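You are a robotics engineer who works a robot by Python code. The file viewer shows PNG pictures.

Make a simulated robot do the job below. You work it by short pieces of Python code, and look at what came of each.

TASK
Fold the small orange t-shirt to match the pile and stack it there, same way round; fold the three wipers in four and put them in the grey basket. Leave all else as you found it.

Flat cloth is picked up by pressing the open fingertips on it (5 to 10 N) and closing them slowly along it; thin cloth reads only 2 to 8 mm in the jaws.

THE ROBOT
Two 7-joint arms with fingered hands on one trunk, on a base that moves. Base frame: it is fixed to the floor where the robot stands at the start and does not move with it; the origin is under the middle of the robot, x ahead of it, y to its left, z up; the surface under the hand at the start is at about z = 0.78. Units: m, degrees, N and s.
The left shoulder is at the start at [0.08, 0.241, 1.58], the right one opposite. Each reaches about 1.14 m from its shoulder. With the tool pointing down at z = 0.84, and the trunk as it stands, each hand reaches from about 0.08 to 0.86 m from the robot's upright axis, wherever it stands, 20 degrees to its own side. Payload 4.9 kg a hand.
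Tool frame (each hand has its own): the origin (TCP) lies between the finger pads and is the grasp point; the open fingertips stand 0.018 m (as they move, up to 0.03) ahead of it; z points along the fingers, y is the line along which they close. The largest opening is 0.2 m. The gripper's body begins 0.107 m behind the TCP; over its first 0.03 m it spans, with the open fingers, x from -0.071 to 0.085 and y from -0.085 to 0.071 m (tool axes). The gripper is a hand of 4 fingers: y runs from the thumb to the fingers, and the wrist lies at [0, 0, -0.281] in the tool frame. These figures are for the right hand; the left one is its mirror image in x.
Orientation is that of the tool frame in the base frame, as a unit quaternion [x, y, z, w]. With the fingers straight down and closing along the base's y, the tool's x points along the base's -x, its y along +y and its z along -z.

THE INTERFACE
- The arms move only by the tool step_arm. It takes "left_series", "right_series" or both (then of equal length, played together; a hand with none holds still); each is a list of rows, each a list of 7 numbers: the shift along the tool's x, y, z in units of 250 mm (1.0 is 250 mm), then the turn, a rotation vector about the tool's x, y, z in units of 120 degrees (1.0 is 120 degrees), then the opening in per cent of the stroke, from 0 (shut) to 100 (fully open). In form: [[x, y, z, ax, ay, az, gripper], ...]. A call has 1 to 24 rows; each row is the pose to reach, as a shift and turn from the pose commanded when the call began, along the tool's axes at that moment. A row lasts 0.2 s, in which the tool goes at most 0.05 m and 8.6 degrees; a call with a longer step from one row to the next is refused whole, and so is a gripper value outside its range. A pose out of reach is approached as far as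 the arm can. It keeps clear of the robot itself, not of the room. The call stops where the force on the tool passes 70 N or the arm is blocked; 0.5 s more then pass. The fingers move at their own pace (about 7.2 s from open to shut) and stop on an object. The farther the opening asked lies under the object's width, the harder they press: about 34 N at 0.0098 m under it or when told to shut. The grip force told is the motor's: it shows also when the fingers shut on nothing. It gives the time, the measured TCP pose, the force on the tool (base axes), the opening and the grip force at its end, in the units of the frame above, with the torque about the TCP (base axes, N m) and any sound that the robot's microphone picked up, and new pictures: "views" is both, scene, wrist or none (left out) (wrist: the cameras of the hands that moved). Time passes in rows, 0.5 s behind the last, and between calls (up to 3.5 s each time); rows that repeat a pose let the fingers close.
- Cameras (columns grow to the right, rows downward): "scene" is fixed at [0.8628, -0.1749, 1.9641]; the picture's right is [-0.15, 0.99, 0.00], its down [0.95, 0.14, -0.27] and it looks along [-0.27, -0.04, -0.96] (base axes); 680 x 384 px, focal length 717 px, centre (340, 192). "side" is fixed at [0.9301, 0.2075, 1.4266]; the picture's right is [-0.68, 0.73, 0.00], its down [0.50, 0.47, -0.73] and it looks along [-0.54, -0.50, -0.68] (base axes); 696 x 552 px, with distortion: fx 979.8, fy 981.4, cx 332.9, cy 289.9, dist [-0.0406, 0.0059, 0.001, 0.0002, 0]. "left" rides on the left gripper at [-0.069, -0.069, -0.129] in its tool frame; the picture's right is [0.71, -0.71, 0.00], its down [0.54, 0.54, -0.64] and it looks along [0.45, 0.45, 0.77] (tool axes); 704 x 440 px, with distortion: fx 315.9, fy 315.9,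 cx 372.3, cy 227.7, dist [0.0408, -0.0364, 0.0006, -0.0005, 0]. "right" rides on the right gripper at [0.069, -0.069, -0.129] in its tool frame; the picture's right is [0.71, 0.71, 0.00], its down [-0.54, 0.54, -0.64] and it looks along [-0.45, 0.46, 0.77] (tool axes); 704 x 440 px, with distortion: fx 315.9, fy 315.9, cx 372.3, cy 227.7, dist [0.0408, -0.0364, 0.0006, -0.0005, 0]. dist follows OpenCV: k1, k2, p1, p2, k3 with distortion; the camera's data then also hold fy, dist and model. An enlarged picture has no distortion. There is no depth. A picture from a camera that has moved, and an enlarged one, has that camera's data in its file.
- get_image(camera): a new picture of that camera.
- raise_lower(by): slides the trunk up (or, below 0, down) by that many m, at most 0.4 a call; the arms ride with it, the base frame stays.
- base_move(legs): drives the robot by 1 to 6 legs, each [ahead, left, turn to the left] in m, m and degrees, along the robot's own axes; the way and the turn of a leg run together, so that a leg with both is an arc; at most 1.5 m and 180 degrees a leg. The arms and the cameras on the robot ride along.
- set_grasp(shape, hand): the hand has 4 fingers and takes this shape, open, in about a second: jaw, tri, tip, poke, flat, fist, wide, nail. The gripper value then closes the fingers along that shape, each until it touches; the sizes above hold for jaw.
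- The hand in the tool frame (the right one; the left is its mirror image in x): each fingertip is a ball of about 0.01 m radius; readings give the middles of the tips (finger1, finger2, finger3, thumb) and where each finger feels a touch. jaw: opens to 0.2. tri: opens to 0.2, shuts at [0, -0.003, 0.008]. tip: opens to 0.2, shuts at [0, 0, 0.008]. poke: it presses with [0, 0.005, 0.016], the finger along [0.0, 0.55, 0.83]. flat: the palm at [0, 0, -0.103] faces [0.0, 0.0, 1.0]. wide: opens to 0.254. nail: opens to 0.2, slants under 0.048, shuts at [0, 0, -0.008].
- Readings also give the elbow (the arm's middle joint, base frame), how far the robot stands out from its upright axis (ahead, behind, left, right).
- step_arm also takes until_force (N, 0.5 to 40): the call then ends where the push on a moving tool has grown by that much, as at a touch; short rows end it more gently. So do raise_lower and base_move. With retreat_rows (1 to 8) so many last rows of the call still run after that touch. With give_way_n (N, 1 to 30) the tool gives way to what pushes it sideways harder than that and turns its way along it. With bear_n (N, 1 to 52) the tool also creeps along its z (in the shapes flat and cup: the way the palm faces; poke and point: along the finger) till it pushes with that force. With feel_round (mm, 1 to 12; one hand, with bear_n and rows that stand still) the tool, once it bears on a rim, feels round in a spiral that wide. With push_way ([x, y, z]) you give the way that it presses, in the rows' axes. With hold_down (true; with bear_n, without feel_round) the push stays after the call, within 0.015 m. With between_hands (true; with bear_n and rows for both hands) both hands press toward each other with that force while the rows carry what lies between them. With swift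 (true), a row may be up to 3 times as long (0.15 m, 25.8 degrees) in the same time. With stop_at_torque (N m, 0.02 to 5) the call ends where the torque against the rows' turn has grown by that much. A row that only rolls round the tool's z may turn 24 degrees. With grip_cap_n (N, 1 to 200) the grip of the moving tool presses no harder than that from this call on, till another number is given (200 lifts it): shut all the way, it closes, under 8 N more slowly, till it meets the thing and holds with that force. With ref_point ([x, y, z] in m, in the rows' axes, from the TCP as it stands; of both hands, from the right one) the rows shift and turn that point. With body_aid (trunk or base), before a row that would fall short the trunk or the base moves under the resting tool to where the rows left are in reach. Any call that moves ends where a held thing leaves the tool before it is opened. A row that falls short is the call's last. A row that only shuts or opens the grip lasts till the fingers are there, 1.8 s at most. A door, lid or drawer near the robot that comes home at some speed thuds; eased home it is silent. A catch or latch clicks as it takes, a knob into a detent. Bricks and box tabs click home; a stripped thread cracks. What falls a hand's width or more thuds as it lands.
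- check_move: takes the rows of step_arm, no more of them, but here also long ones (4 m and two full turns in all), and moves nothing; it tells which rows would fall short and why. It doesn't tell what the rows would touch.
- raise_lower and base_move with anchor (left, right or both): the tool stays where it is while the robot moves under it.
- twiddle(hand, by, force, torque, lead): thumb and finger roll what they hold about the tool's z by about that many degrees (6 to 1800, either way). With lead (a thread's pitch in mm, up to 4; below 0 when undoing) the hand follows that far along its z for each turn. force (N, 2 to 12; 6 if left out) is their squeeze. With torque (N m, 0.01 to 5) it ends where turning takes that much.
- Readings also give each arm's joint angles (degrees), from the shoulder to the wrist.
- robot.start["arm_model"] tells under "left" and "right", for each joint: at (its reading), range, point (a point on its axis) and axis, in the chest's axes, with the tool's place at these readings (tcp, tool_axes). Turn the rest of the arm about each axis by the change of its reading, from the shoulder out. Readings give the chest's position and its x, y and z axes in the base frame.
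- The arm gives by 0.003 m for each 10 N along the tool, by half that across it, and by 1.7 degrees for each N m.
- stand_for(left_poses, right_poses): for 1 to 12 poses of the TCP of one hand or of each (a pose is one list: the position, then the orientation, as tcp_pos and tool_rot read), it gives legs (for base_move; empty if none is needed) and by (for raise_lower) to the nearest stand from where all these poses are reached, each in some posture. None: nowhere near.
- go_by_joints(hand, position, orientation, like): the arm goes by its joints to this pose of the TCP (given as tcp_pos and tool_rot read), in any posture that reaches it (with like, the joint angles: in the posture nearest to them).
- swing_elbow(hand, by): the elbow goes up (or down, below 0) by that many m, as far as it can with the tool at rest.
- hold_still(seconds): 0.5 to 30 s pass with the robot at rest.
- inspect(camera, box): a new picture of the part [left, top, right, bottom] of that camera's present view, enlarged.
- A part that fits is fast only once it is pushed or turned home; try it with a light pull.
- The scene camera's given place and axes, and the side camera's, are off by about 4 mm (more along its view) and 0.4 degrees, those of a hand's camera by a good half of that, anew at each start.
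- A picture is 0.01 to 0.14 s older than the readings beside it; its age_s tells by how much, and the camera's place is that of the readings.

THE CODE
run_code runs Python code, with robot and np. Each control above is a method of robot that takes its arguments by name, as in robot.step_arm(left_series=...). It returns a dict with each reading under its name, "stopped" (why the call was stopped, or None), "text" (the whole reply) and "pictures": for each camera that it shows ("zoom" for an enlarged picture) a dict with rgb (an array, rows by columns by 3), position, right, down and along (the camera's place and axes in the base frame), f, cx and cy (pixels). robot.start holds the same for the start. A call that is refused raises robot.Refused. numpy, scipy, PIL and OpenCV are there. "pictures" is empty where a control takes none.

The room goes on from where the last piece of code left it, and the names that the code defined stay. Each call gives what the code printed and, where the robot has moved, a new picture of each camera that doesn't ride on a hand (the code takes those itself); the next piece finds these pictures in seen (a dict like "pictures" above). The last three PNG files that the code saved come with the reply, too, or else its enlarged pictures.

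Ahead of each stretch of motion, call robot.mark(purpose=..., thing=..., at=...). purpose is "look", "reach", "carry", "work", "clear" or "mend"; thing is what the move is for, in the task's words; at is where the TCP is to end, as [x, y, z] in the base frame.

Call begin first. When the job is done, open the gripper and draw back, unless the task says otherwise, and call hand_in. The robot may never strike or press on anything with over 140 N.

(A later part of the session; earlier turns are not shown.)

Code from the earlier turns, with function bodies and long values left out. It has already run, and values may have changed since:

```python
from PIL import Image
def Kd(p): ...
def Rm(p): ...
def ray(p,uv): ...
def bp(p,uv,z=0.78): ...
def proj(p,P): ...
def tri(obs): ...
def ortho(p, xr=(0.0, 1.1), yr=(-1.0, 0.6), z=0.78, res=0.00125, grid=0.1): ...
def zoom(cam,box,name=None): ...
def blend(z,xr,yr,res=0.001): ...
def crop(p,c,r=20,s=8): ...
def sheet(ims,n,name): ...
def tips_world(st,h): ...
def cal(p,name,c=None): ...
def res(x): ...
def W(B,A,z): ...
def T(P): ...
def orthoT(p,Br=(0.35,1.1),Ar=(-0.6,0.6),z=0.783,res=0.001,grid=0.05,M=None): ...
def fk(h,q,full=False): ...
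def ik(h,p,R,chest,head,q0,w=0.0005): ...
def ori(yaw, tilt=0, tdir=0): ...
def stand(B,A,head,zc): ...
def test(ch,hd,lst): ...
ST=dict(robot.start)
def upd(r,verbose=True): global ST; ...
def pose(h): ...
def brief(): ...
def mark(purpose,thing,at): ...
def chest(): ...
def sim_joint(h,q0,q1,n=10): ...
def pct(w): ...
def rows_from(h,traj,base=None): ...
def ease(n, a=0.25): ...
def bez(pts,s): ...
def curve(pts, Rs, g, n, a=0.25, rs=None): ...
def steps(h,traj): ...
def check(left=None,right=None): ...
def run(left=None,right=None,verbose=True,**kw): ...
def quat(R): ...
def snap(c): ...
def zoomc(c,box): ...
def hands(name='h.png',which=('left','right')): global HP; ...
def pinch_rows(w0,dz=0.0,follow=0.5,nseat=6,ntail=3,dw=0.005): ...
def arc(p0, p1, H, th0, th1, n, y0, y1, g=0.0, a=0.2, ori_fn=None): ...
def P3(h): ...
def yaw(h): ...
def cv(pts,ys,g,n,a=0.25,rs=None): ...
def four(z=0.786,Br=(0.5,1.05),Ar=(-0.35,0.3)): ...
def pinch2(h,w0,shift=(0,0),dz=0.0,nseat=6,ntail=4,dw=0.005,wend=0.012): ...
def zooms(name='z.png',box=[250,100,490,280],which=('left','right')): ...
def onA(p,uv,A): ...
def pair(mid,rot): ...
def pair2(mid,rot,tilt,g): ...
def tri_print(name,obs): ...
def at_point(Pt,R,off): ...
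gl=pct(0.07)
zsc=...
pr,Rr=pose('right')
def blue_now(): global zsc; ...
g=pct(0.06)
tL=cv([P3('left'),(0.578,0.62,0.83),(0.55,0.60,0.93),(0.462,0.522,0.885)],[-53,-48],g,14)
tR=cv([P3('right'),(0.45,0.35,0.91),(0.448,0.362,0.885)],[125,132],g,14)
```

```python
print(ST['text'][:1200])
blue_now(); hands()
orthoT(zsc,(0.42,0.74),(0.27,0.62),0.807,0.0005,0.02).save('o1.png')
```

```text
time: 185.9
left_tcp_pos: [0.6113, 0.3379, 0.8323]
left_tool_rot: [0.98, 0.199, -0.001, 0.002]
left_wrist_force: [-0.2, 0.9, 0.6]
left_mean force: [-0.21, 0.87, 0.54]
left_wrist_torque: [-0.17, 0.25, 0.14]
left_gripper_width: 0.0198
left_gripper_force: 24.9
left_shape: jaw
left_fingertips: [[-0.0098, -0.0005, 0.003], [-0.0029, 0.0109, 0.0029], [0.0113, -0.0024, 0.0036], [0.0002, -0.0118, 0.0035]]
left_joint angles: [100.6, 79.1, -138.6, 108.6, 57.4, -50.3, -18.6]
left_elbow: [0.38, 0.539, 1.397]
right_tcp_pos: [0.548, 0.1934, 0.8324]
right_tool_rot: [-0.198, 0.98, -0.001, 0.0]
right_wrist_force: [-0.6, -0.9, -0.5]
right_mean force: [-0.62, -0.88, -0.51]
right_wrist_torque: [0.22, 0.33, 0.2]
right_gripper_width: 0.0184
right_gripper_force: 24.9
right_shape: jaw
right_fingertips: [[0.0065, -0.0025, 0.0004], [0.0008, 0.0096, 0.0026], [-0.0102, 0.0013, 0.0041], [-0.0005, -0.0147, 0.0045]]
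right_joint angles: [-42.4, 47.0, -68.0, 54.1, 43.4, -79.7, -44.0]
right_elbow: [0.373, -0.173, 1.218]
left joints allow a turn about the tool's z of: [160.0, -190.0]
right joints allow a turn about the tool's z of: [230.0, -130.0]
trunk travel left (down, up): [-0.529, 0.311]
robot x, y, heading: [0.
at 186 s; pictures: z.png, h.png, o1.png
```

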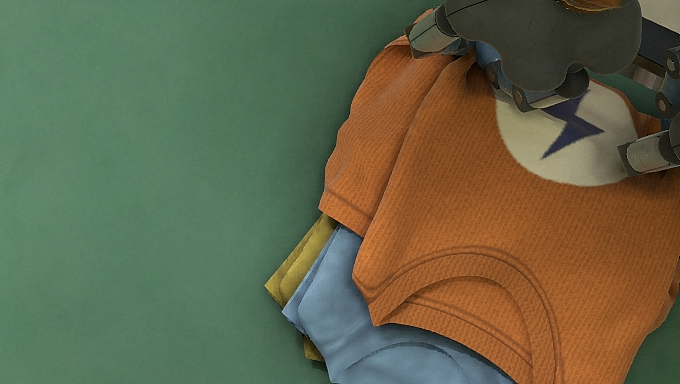

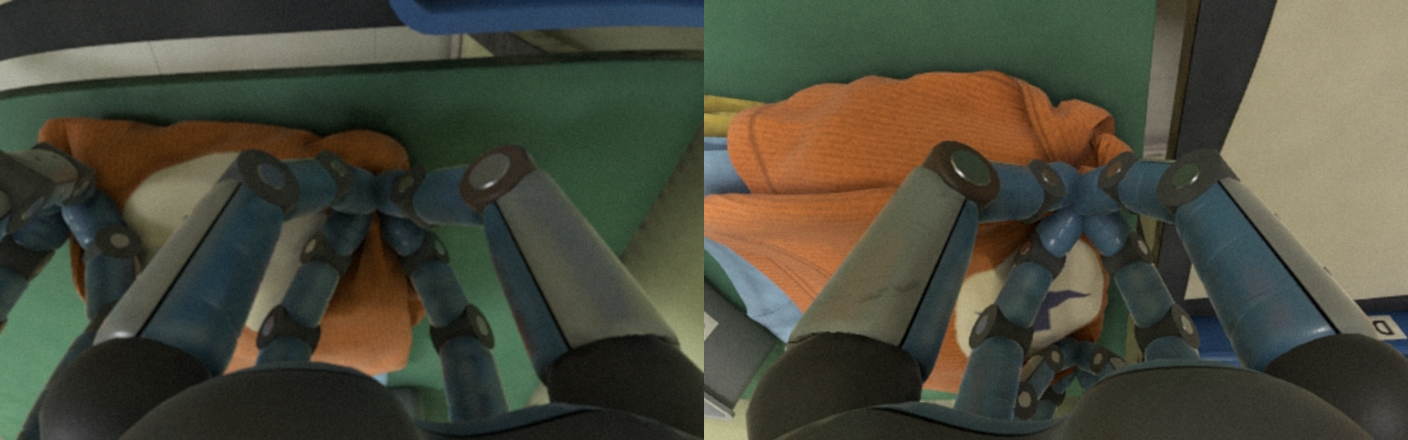

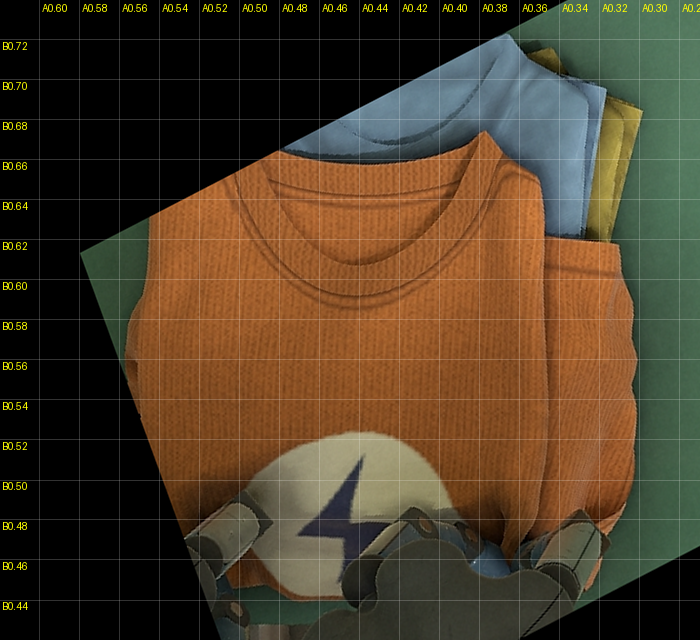

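```python
mark('mend','small orange t-shirt',W(0.48,0.515,0.895))
l=P3('left');r_=P3('right')
run(cv([l,l+[0.015,-0.003,0.06]],[-48,-48],0,8),cv([r_,r_+[0.015,0.003,0.06]],[132,132],0,8)); hands()
```

```text
t 188.1 stopped: None | base [0.0886, -0.0654, -23.7] chest z 1.5116
  left [0.4833 0.5151 0.8922] yaw -48 z [-0. -0. -1.] w 0.0192 gf 24.9 F [-0.7  1.5 -2.6] q [100, 84, -135, 115, 62, -54, -18] el [0.19 0.64 1.44]
  right [0.4704 0.3644 0.8921] yaw 132 z [-0. -0. -1.] w 0.0184 gf 25.0 F [ 0.2 -0.3 -1.5] q [-40, 49, -67, 61, 44, -86, -43] el [ 0.43 -0.05  1.23]
at 188 s; pictures: scene, side, h.png
```

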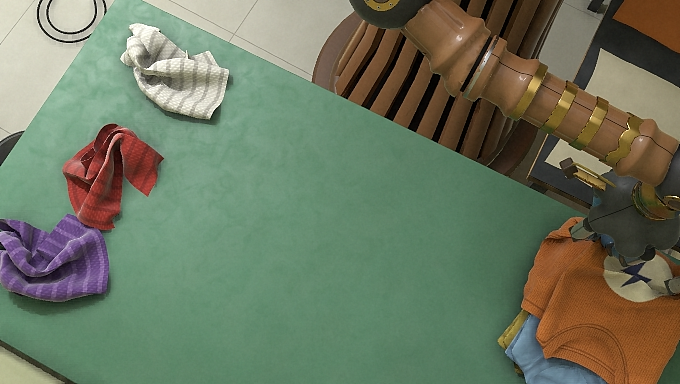

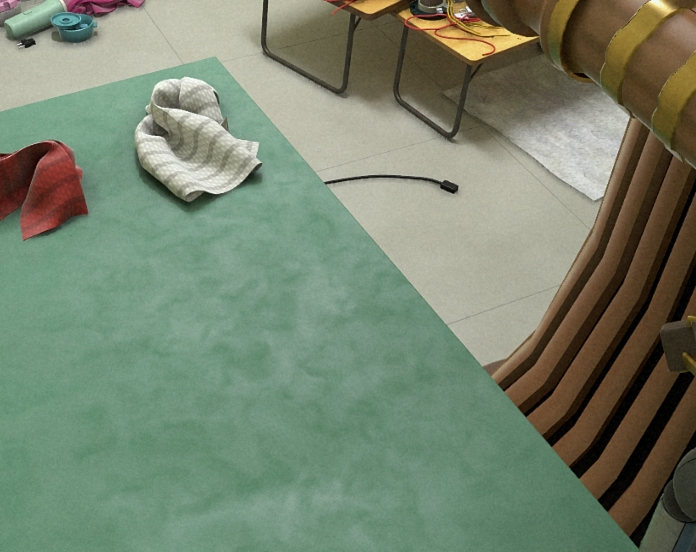

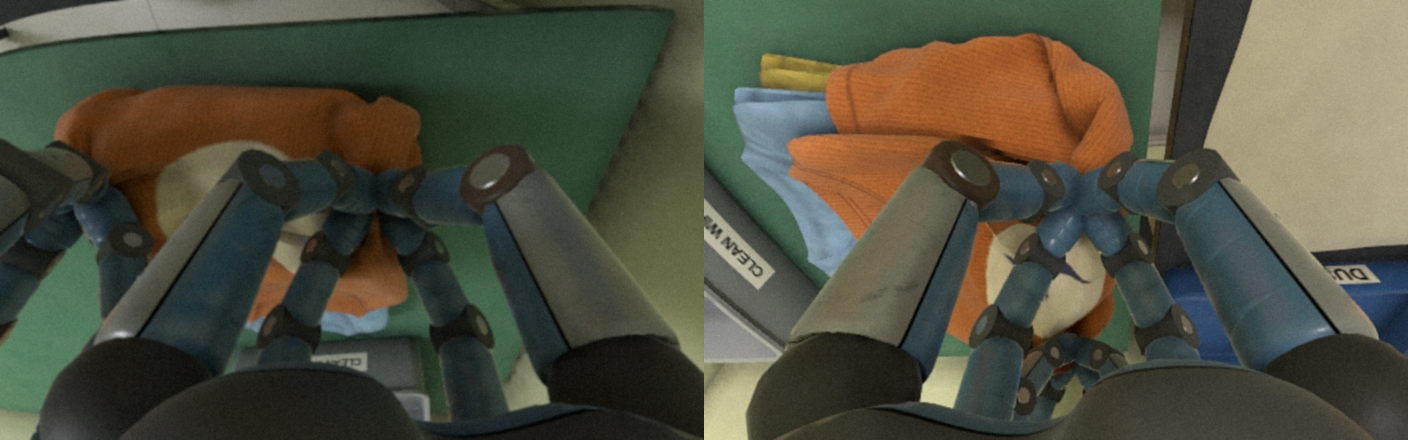

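```python
mark('mend','small orange t-shirt',W(0.56,0.50,1.15))
l=P3('left');r_=P3('right')
tL=cv([l,l+[0.085,-0.012,0.10]],[-48,-48],0,10);tR=cv([r_,r_+[0.085,-0.012,0.10]],[132,132],0,10)
r=check(tL,tR)
r=run(tL,tR,verbose=False)
if not r['stopped']: r=upd(robot.raise_lower(by=0.16))
hands()
```

```text
left max step (np.float64(0.0161), np.float64(0.3))
right max step (np.float64(0.0161), np.float64(0.2))
every row is in reach
left fingertips at the last pose, as now bent (base frame): [[0.691, 0.288, 0.99], [0.703, 0.28, 0.989], [0.71, 0.298, 0.989], [0.697, 0.301, 0.99]]
right fingertips at the last pose, as now bent (base frame): [[0.634, 0.148, 0.991], [0.635, 0.162, 0.989], [0.648, 0.159, 0.988], [0.645, 0.14, 0.987]]
t 193.4 stopped: None | base [0.0886, -0.0654, -23.7] chest z 1.671
  left [0.5687 0.5036 1.1516] yaw -47 z [ 0.    0.01 -1.  ] w 0.0192 gf 24.9 F [-1.7 -0.3 -1.7] q [94, 91, -124, 117, 73, -60, -15] el [0.24 0.65 1.66]
  right [0.5555 0.3528 1.1515] yaw 132 z [-0.  0. -1.] w 0.0183 gf 25.1 F [ 0.8 -1.3 -1.7] q [-34, 56, -65, 64, 48, -94, -48] el [ 0.48 -0.06  1.43]
at 194 s; pictures: scene, side, h.png
```

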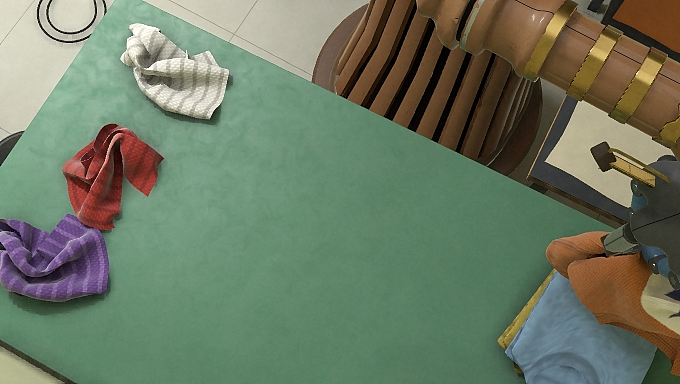

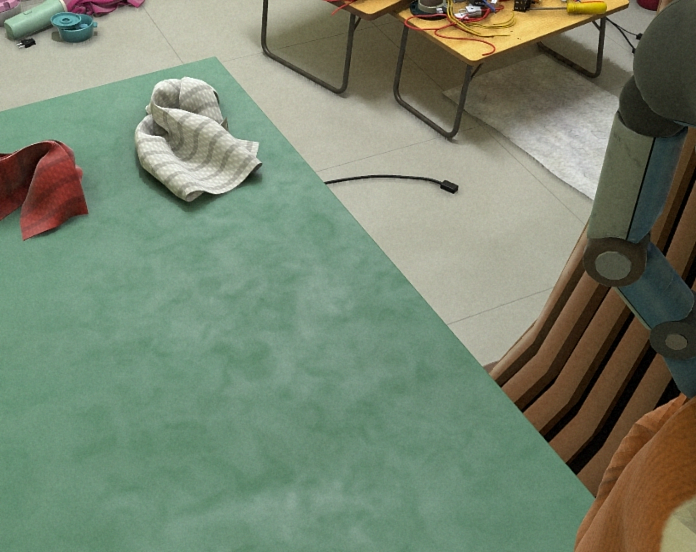

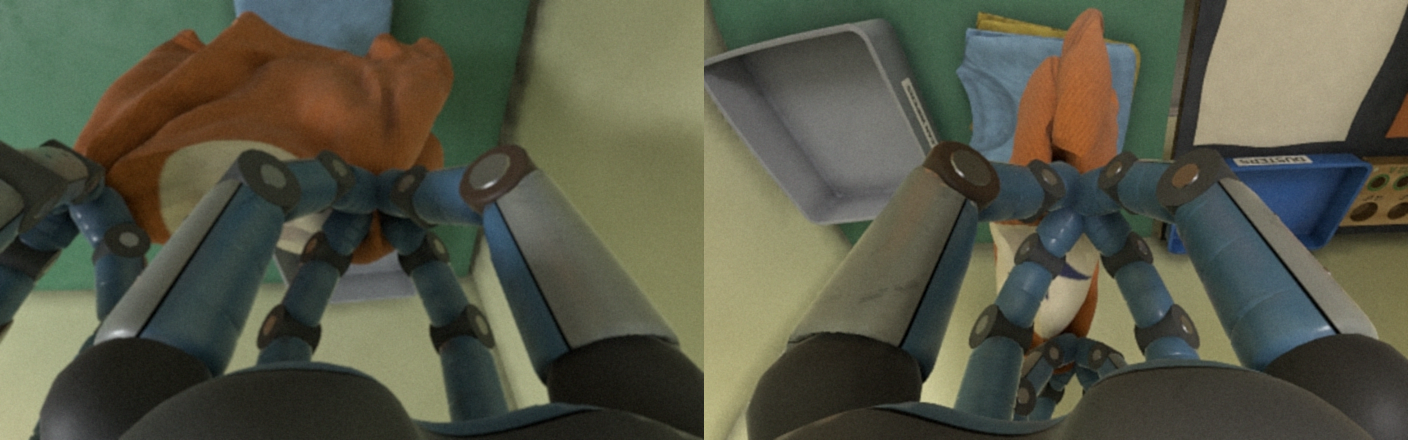

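```python
m0=(P3('left')+P3('right'))/2; d0=P3('left')-P3('right'); rot0=np.degrees(np.arctan2(d0[1],d0[0])); HS=np.linalg.norm(d0)/2; print(m0,rot0,HS)
yl0=yaw('left')-rot0; yr0=yaw('right')-rot0
def pair3(mid,rot,tilt=0,g=0.,hs=None):
    d=(HS if hs is None else hs)*np.array([np.cos(np.radians(rot)),np.sin(np.radians(rot)),0])
    return (W(*(np.array(mid)+d)),ori(yl0+rot,tilt,rot+90),g),(W(*(np.array(mid)-d)),ori(yr0+rot,tilt,rot+90),g)
def unzip(l): return [a for a,b in l],[b for a,b in l]
tL,tR=unzip([pair3(bez([m0,(0.60,0.2,1.16),(0.62,0.02,1.12)],s),rot0+(90-rot0)*s) for s in ease(20)])
r=check(tL,tR)
if 'every row' in r['text']:
    mark('mend','small orange t-shirt',W(0.62,0.02,1.12)); run(tL,tR); hands()
```

```text
[0.56212112 0.42818697 1.15155   ] 84.99140082451483 0.0756991743680207
left max step (np.float64(0.0271), np.float64(0.3))
right max step (np.float64(0.0273), np.float64(0.3))
every row is in reach
left fingertips at the last pose, as now bent (base frame): [[0.606, -0.115, 1.118], [0.618, -0.122, 1.117], [0.623, -0.103, 1.117], [0.61, -0.102, 1.118]]
right fingertips at the last pose, as now bent (base frame): [[0.563, -0.26, 1.119], [0.562, -0.246, 1.117], [0.576, -0.248, 1.116], [0.574, -0.267, 1.115]]
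t 199.1 stopped: None | base [0.0886, -0.0654, -23.7] chest z 1.6703
  left [0.6181 0.0951 1.1211] yaw -43 z [ 0.  0. -1.] w 0.0192 gf 25.3 F [ 0.3 -0.5 -0.4] q [53, 70, -116, 120, 59, -79, 37] el [0.51 0.48 1.5 ]
  right [ 0.6197 -0.0561  1.1198] yaw 137 z [ 0. -0. -1.] w 0.0183 gf 25.0 F [-0.4  0.4 -1. ] q [32, 42, -92, 109, 44, -103, -69] el [ 0.43 -0.42  1.34]
at 200 s; pictures: scene, side, h.png
```

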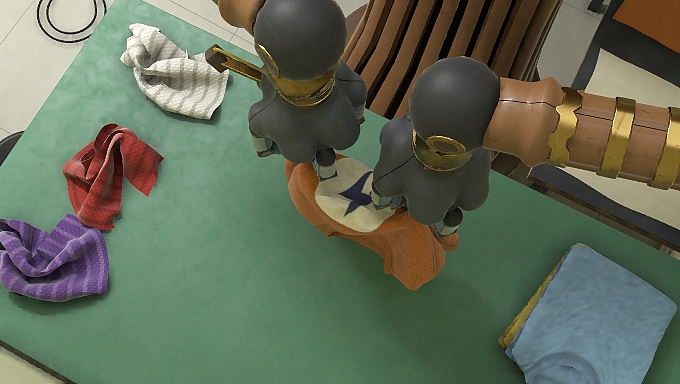

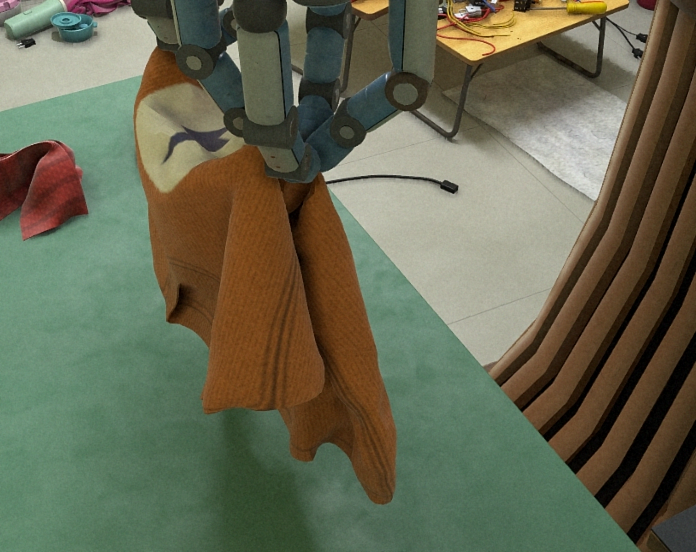

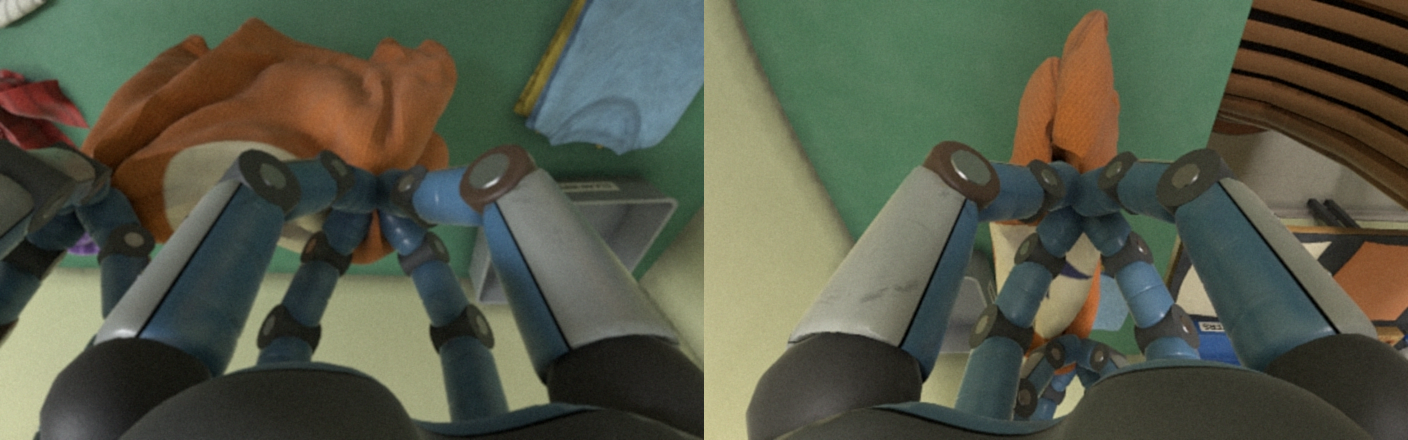

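```python
brief()
sd=snap('side')
zs=[zoomc('side',[100,30,440,520]),zoomc('scene',[260,130,480,310]),zoomc('left',[50,0,480,280]),zoomc('right',[280,0,480,200])]
sheet([Image.fromarray(z['rgb']) for z in zs],2,'z.png')
def onB(p,uv,B):
    r=T(ray(p,uv)[0]); o=T(p['position']); return o+r*(B-o[0])/r[0]
sc=snap('scene')
for name,o in [('hem left',[(sd,(383,503)),(HP['left'],(432,41))]),('hem left2',[(sd,(303,459)),(HP['left'],(385,37))]),('shoulder L',[(sd,(205,412)),(sc,(413,290))])]:
    X,e=tri(o); print(name,T(X).round(3),e)
```

```text
t 199.1 stopped: None | base [0.0886, -0.0654, -23.7] chest z 1.6703
  left [0.6181 0.0951 1.1211] yaw -43 z [ 0.  0. -1.] w 0.0192 gf 25.3 F [ 0.3 -0.5 -0.4] q [53, 70, -116, 120, 59, -79, 37] el [0.51 0.48 1.5 ]
  right [ 0.6197 -0.0561  1.1198] yaw 137 z [ 0. -0. -1.] w 0.0183 gf 25.0 F [-0.4  0.4 -1. ] q [32, 42, -92, 109, 44, -103, -69] el [ 0.43 -0.42  1.34]
hem left [0.59  0.158 0.843] [array([1.6, 0.2]), array([-0.7,  0.9])]
hem left2 [0.605 0.097 0.828] [array([23.4,  3.5]), array([-9.1, 14.5])]
shoulder L [0.706 0.141 0.989] [array([ 0.8, -0.3]), array([-0.2,  0.3])]
at 200 s; pictures: z.png
```

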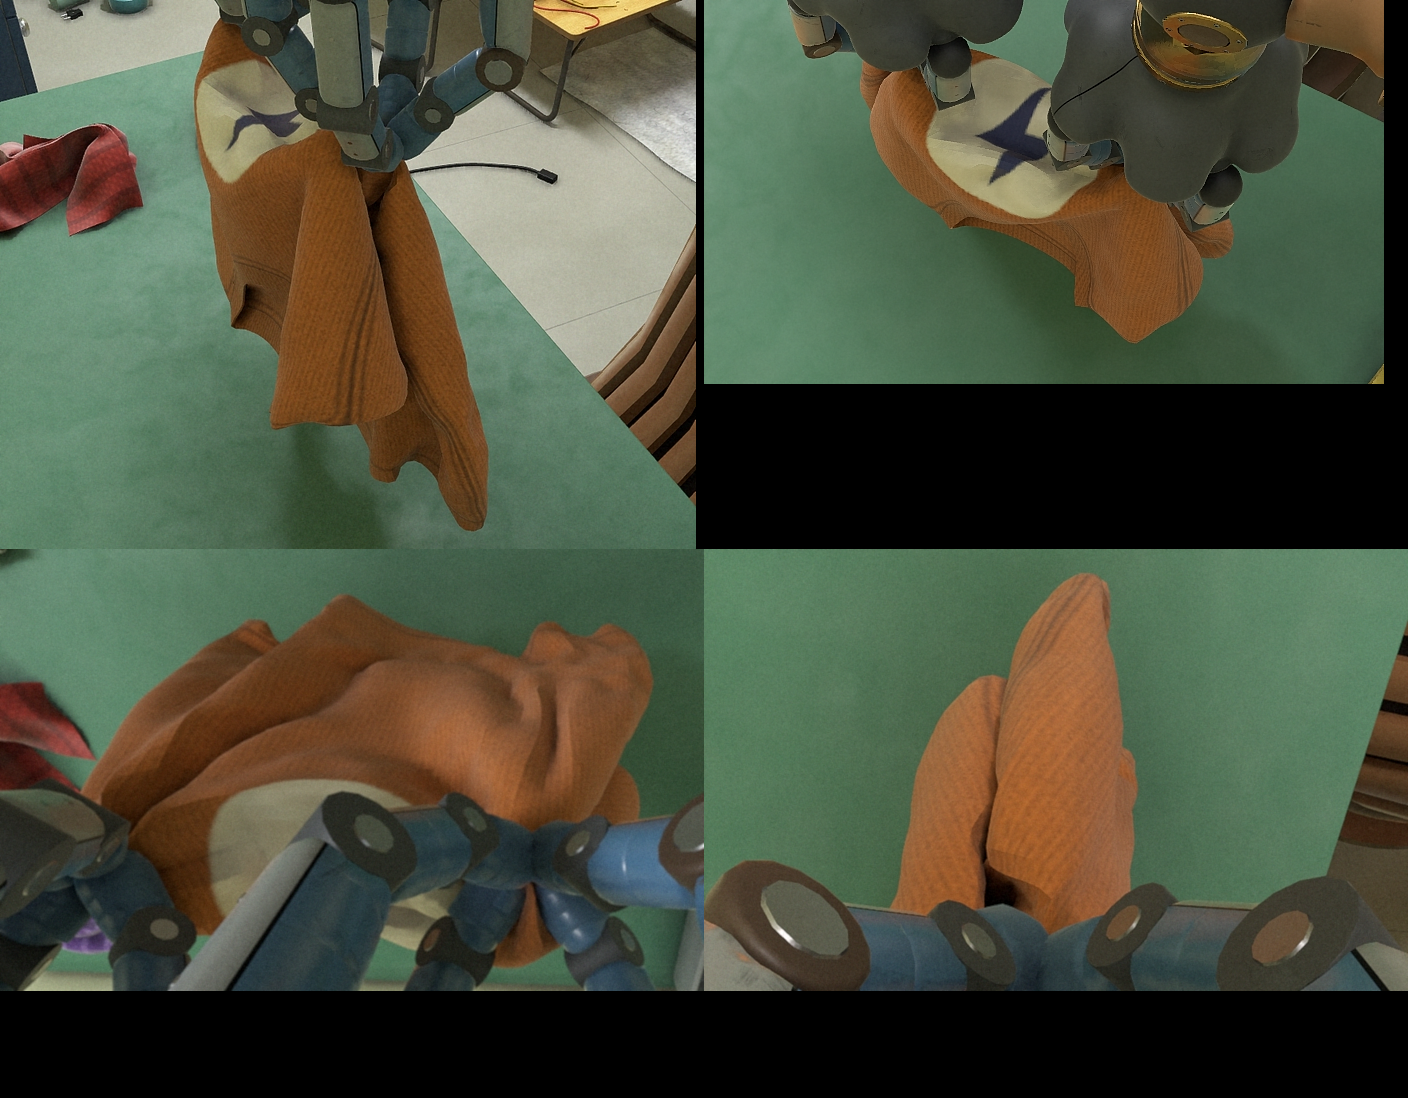

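```python
mark('mend','small orange t-shirt',W(0.33,-0.02,0.90))
r=upd(robot.base_move(legs=[[-0.204,-0.028,4.7]])); print(T([*ST['robot x, y, heading'][:2],0]))
m0=(P3('left')+P3('right'))/2; d0=P3('left')-P3('right'); rot0=np.degrees(np.arctan2(d0[1],d0[0])); print(m0,rot0)
tL,tR=unzip([pair3(bez([m0,(0.325,-0.02,m0[2]),(0.325,-0.02,m0[2]-0.08)],s),rot0+(90-rot0)*s) for s in ease(10)])
r=check(tL,tR)
if 'every row' in r['text']:
    run(tL,tR,verbose=False); r=upd(robot.raise_lower(by=-0.15)); hands()
```

```text
t 202.3 stopped: None | base [-0.1158, -0.0192, -18.8] chest z 1.6703
  left [0.398  0.1159 1.1219] yaw -38 z [ 0. -0. -1.] w 0.0192 gf 24.8 F [-0.2 -1.6  0.5] q [53, 70, -116, 120, 59, -79, 37] el [0.26 0.49 1.5 ]
  right [ 0.412  -0.0348  1.1205] yaw 142 z [ 0. -0. -1.] w 0.0183 gf 24.1 F [ 0.4 -1.5 -1.7] q [32, 42, -92, 109, 44, -103, -69] el [ 0.26 -0.42  1.34]
[-0.10324014 -0.05585475  0.        ]
[0.40496053 0.04055156 1.1212    ] 95.31278068894143
left max step (np.float64(0.0194), np.float64(0.8))
right max step (np.float64(0.0208), np.float64(0.6))
every row is in reach
left fingertips at the last pose, as now bent (base frame): [[0.317, -0.058, 1.037], [0.329, -0.065, 1.036], [0.335, -0.046, 1.036], [0.321, -0.044, 1.037]]
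right fingertips at the last pose, as now bent (base frame): [[0.272, -0.201, 1.039], [0.272, -0.187, 1.037], [0.286, -0.19, 1.036], [0.284, -0.208, 1.035]]
t 208.4 stopped: None | base [-0.1155, -0.0194, -18.8] chest z 1.5202
  left [0.3265 0.0548 0.891 ] yaw -42 z [-0. -0. -1.] w 0.0192 gf 25.3 F [-0.2  1.9 -0.6] q [48, 62, -125, 119, 48, -77, 43] el [0.26 0.45 1.29]
  right [ 0.3256 -0.0951  0.891 ] yaw 137 z [-0.  0. -1.] w 0.0183 gf 25.3 F [ 1.  -0.5 -0.2] q [51, 41, -115, 116, 37, -95, -63] el [ 0.19 -0.49  1.17]
at 209 s; pictures: scene, side, h.png
```

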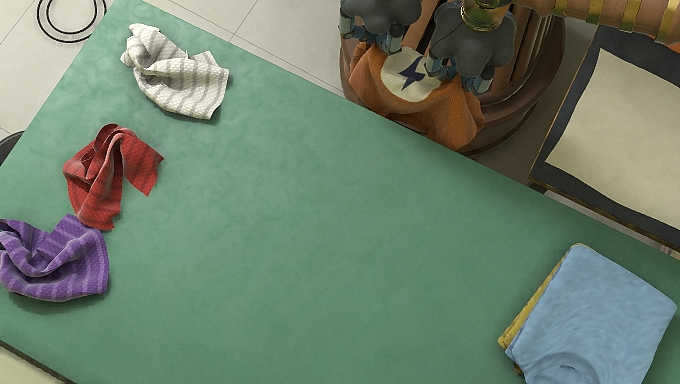

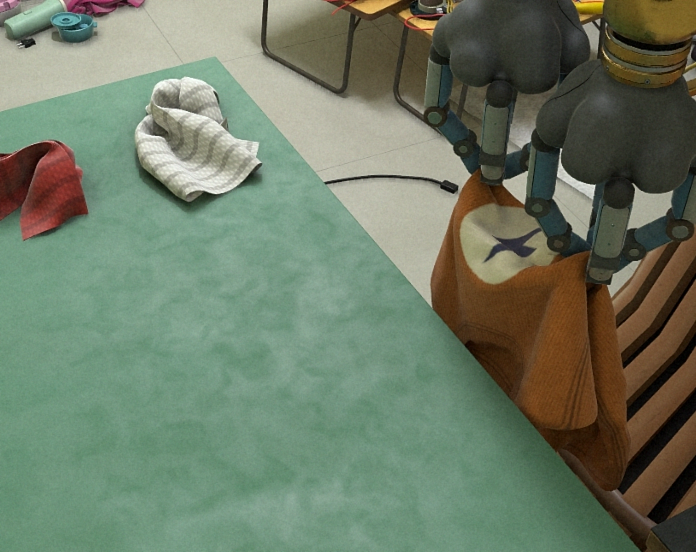

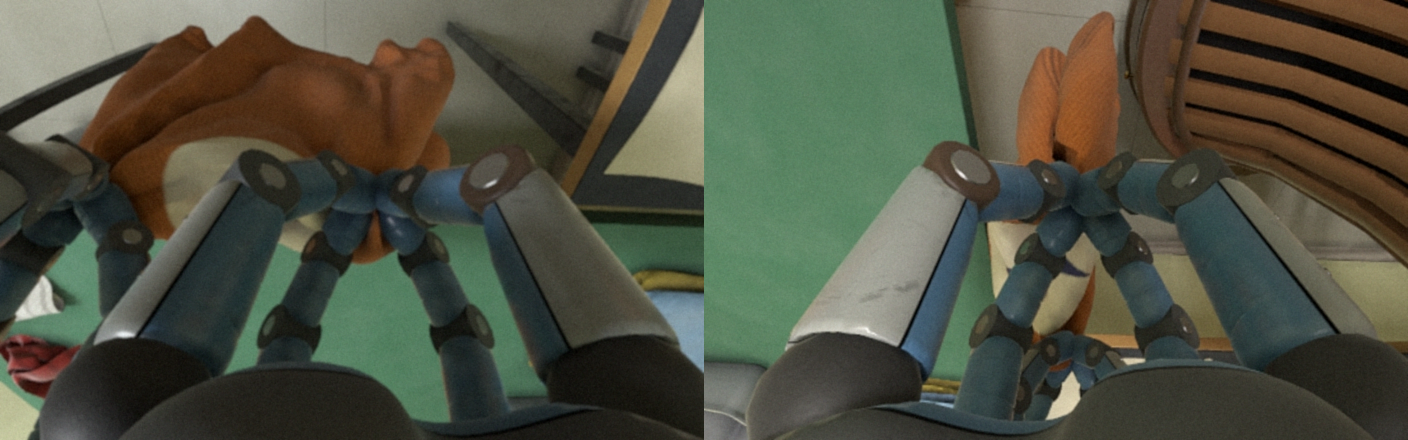

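```python
m0=(P3('left')+P3('right'))/2
tL,tR=unzip([pair3(bez([m0,(0.40,-0.02,0.845),(0.50,-0.02,0.835),(0.635,-0.02,0.825)],s),90,hs=HS+0.002*s) for s in ease(24,0.15)])
r=check(tL,tR)
if 'every row' in r['text']:
    mark('mend','small orange t-shirt',W(0.635,-0.02,0.825)); run(tL,tR); hands(); four(0.79,(0.33,0.75),(-0.25,0.22))
```

```text
left max step (np.float64(0.018), np.float64(0.3))
right max step (np.float64(0.018), np.float64(0.2))
every row is in reach
left fingertips at the last pose, as now bent (base frame): [[0.61, -0.156, 0.822], [0.622, -0.163, 0.821], [0.627, -0.144, 0.822], [0.614, -0.142, 0.822]]
right fingertips at the last pose, as now bent (base frame): [[0.563, -0.306, 0.824], [0.563, -0.292, 0.822], [0.577, -0.295, 0.821], [0.575, -0.313, 0.82]]
t 214.9 stopped: None | base [-0.1155, -0.0194, -18.8] chest z 1.5203
  left [0.6351 0.0578 0.8251] yaw -42 z [ 0.01  0.   -1.  ] w 0.0192 gf 25.1 F [-0.2  0.   0.9] q [23, 62, -105, 62, 69, -64, 6] el [0.35 0.3  1.3 ]
  right [ 0.6355 -0.0988  0.8246] yaw 137 z [ 0.  0. -1.] w 0.0183 gf 24.7 F [-0.9 -0.7 -0.7] q [16, 51, -84, 58, 53, -74, -92] el [ 0.33 -0.35  1.24]
at 215 s; pictures: scene, side, h.png, o1.png
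```

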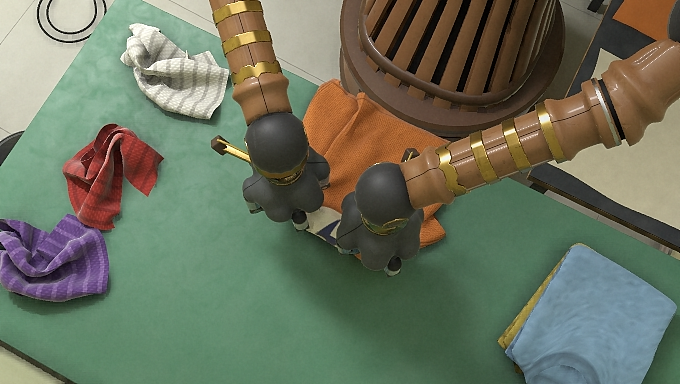

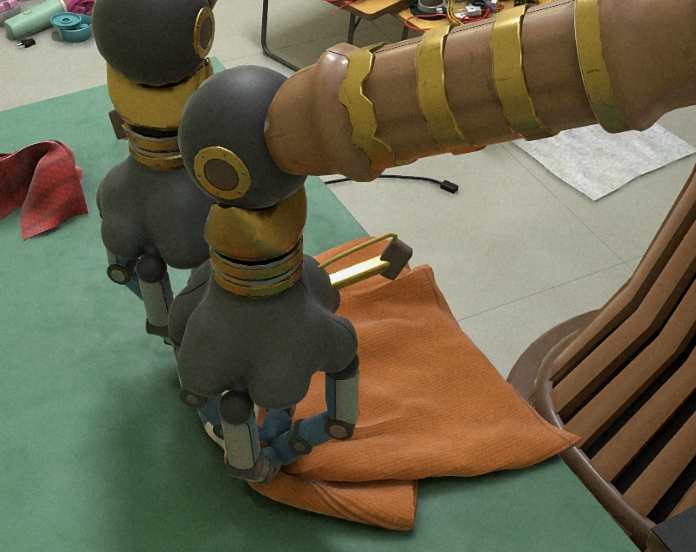

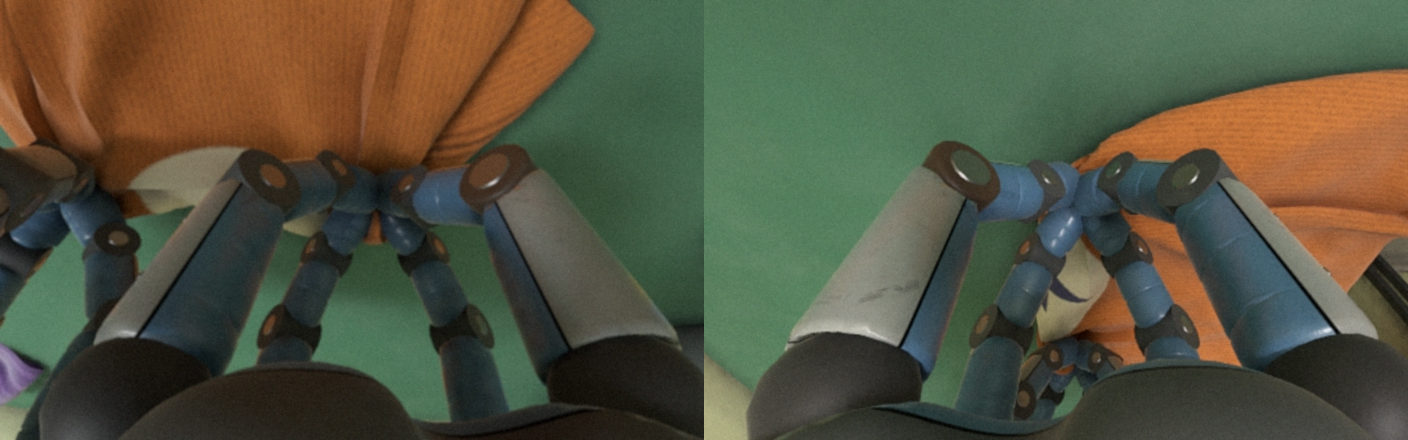

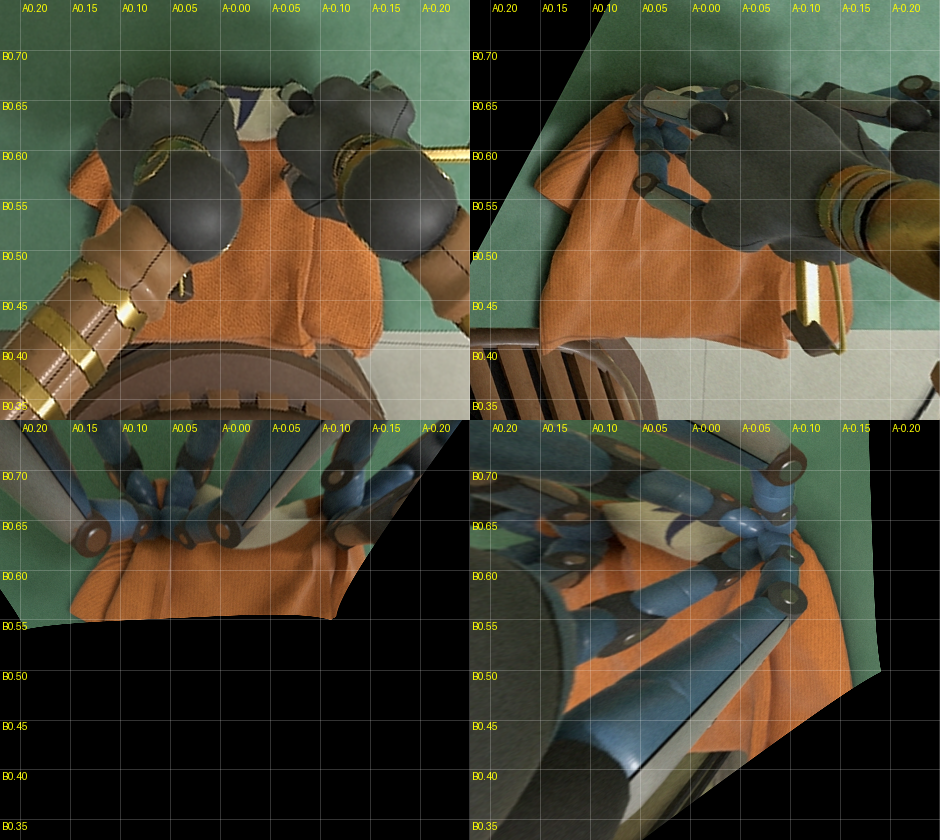

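```python
zs=[zoomc('side',[320,220,620,500]),zoomc('scene',[290,65,420,160]),zoomc('right',[560,150,704,360]),zoomc('side',[240,420,460,552])]
sheet([Image.fromarray(z['rgb']) for z in zs],2,'z.png')
sd=snap('side'); sc=snap('scene')
for name,o in [('pleat corner',[(sd,(430,266)),(sc,(360,92))]),('right corner',[(sd,(372,237)),(sc,(334,80))])]:
    X,e=tri(o); print(name,T(X).round(3),e)
```

```text
pleat corner [ 0.394 -0.091  0.791] [array([-2.1,  0.8]), array([ 0.9, -0.9])]
right corner [ 0.416 -0.143  0.805] [array([11.2, -4.6]), array([-4.3,  5.3])]
at 215 s; pictures: z.png
```

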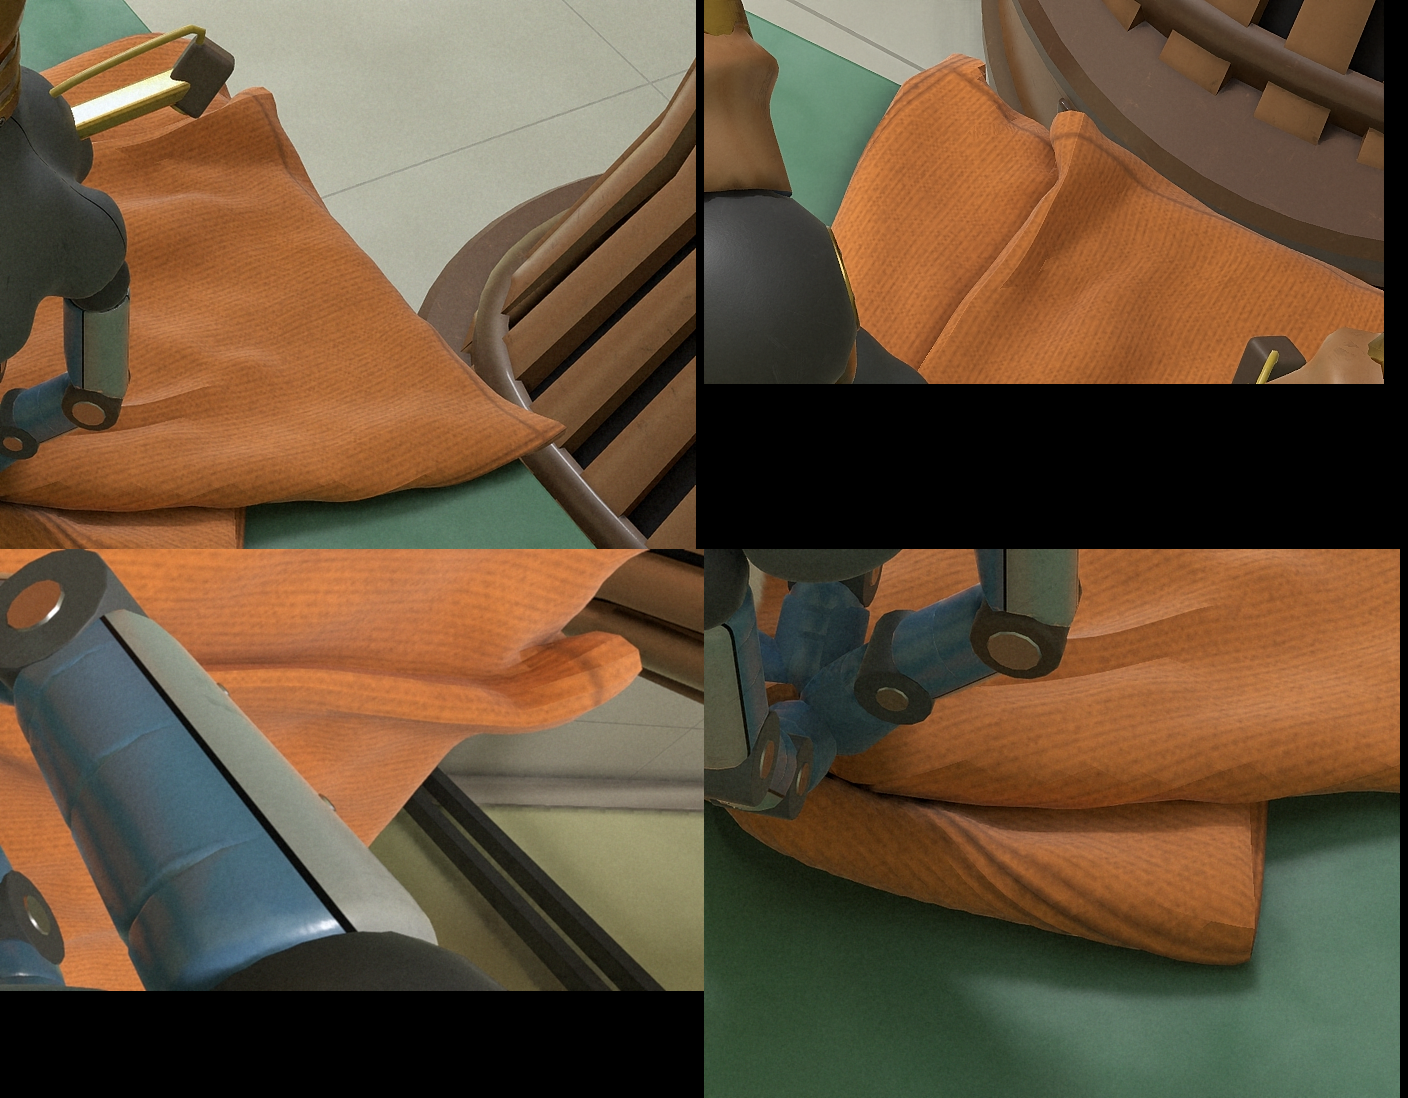

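```python
g=pct(0.05)
l=P3('left');r_=P3('right')
tL=cv([l,l+[0.003,0,0]],[yaw('left')]*2,g,6,0); tR=cv([r_,r_+[0.003,0,0]],[yaw('right')]*2,g,6,0)
RL=ori(-135,60,180); RR=ori(135,60,180)
tL2=curve([W(*(l+[0.003,0,0])),W(0.63,0.07,0.95),W(0.36,0.13,0.93),W(0.345,0.135,0.80)],[ori(yaw('left')),ori(yaw('left')-10),RL],g,24,rs=[0,0.2,1])
tR2=curve([W(*(r_+[0.003,0,0])),W(0.63,-0.11,0.95),W(0.36,-0.14,0.93),W(0.345,-0.14,0.80)],[ori(yaw('right')),ori(135),RR],g,24,rs=[0,0.2,1])
r=check(tL2,tR2)
if 'every row' in r['text']:
    mark('clear','small orange t-shirt',W(0.635,0.06,0.83)); run(tL,tR,verbose=False)
    mark('mend','small orange t-shirt',W(0.40,0.135,0.785)); run(tL2,tR2); hands(); four(0.79,(0.33,0.75),(-0.25,0.22))
```

```text
left max step (np.float64(0.02), np.float64(6.3))
right max step (np.float64(0.0197), np.float64(3.8))
every row is in reach
left fingertips at the last pose, as now bent (base frame): [[0.372, 0.024, 0.794], [0.367, 0.011, 0.791], [0.377, 0.008, 0.808], [0.379, 0.021, 0.806]]
right fingertips at the last pose, as now bent (base frame): [[0.278, -0.251, 0.797], [0.281, -0.239, 0.792], [0.289, -0.239, 0.804], [0.286, -0.257, 0.807]]
t 227.7 stopped: None | base [-0.1155, -0.0194, -18.8] chest z 1.5202
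  left [0.3452 0.1363 0.8004] yaw -117 z [ 0.86 -0.01 -0.5 ] w 0.0499 gf 0.0 F [-1.  3.  1.] q [-1, -37, -6, 104, -42, -10, -94] el [-0.26  0.19  1.14]
  right [ 0.3452 -0.1407  0.8017] yaw 117 z [ 0.86 -0.   -0.51] w 0.0489 gf 0.0 F [ 0.5 -1.   0.7] q [-3, -34, -19, 101, -71, -23, -65] el [-0.24 -0.29  1.13]
at 228 s; pictures: scene, side, h.png, o1.png
```

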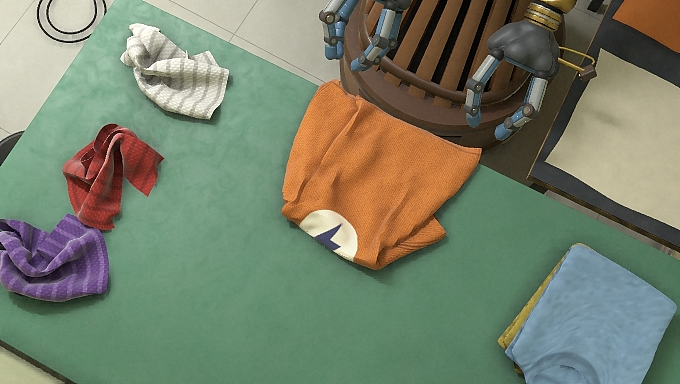

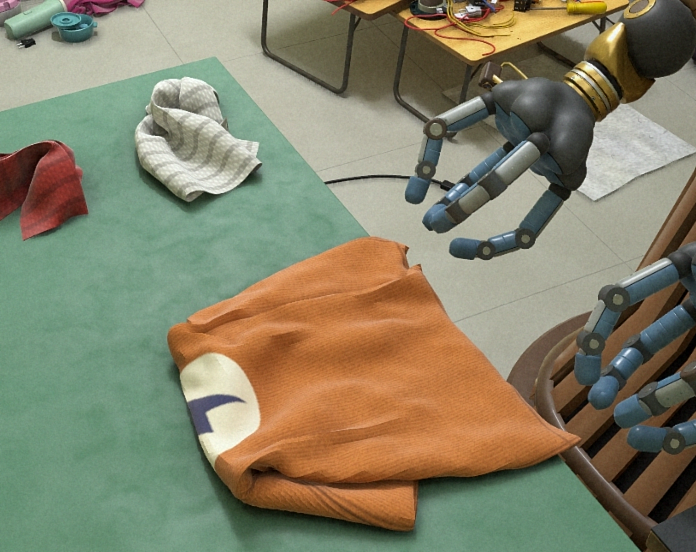

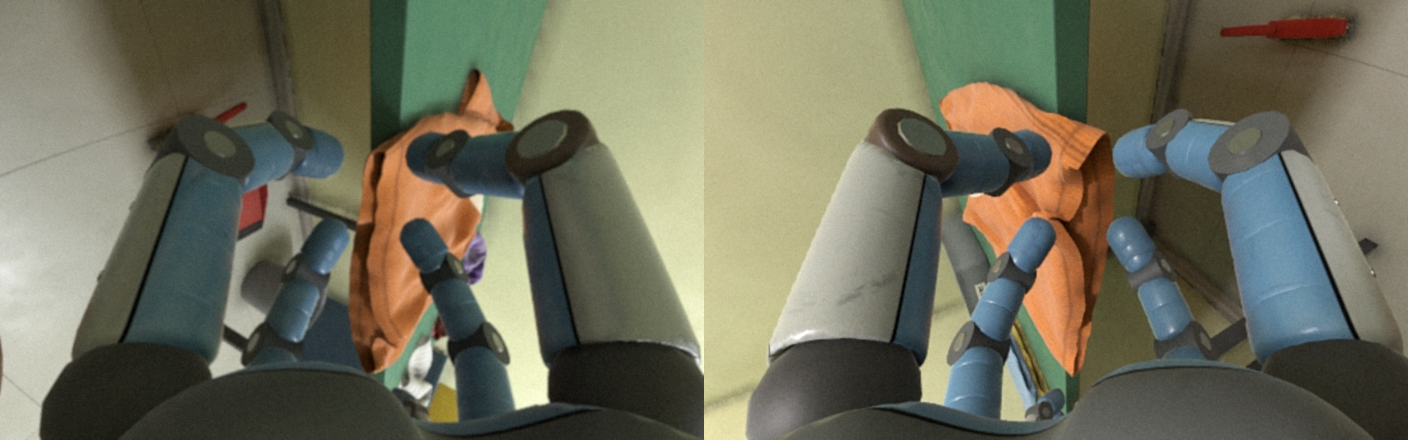

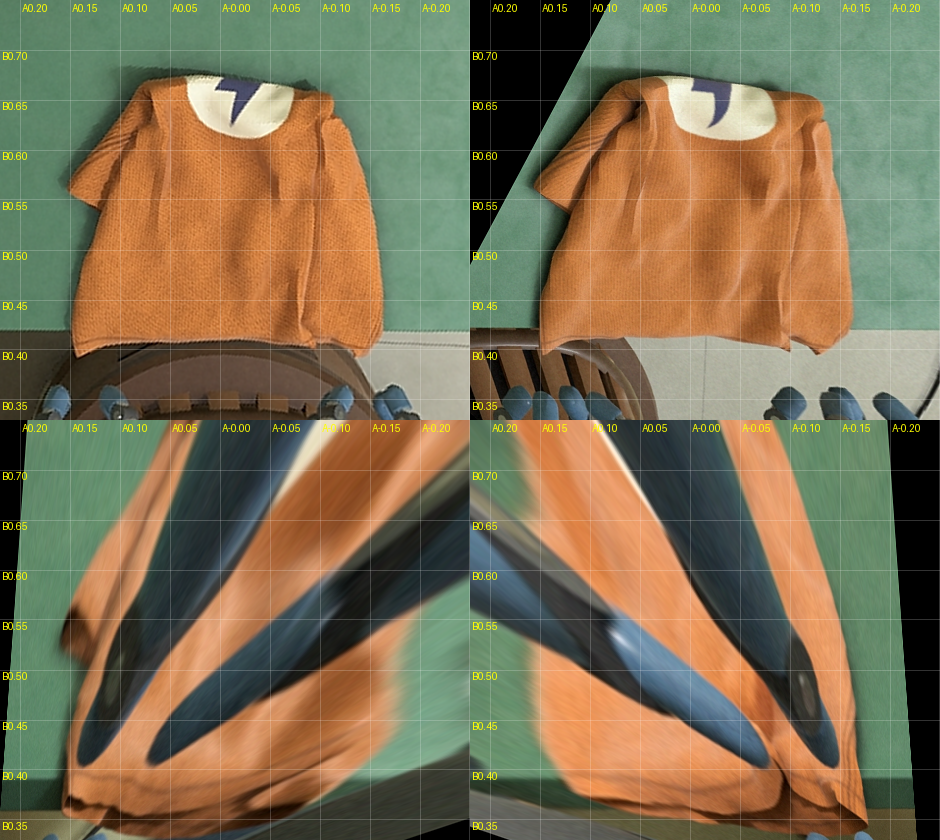

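```python
zl=zoomc('left',[300,90,500,290]); zr=zoomc('right',[290,80,490,280]); zsd=zoomc('side',[330,210,630,480]); zsc=zoomc('scene',[300,60,500,180])
sheet([Image.fromarray(z['rgb']) for z in (zl,zr,zsd,zsc)],2,'z.png')
sd=snap('side'); sc=snap('scene')
for name,o in [('left corner',[(sd,(581,440)),(sc,(482,149)),(HP['left'],(368,155))]),('right corner',[(sd,(409,247)),(sc,(339,80)),(HP['right'],(403,133))])]:
    X,e=tri(o); print(name,T(X).round(4),e)
for uv in [(372,40),(403,40)]: print(uv,onB(HP['left'],uv,0.417).round(4))
for uv in [(383,40),(353,40)]: print(uv,onB(HP['right'],uv,0.417).round(4))
```

```text
left corner [0.3865 0.1426 0.7738] [array([1. , 2.1]), array([-1.3, -1.4]), array([ 1.7, -2.7])]
right corner [ 0.381  -0.1499  0.762 ] [array([-1.9,  3.3]), array([-3.7, -2.1]), array([ 0.3, 12.6])]
(372, 40) [0.417  0.1957 0.7575]
(403, 40) [0.417  0.1975 0.7773]
(383, 40) [ 0.417  -0.1999  0.7561]
(353, 40) [ 0.417  -0.2015  0.776 ]
at 228 s; pictures: z.png
```

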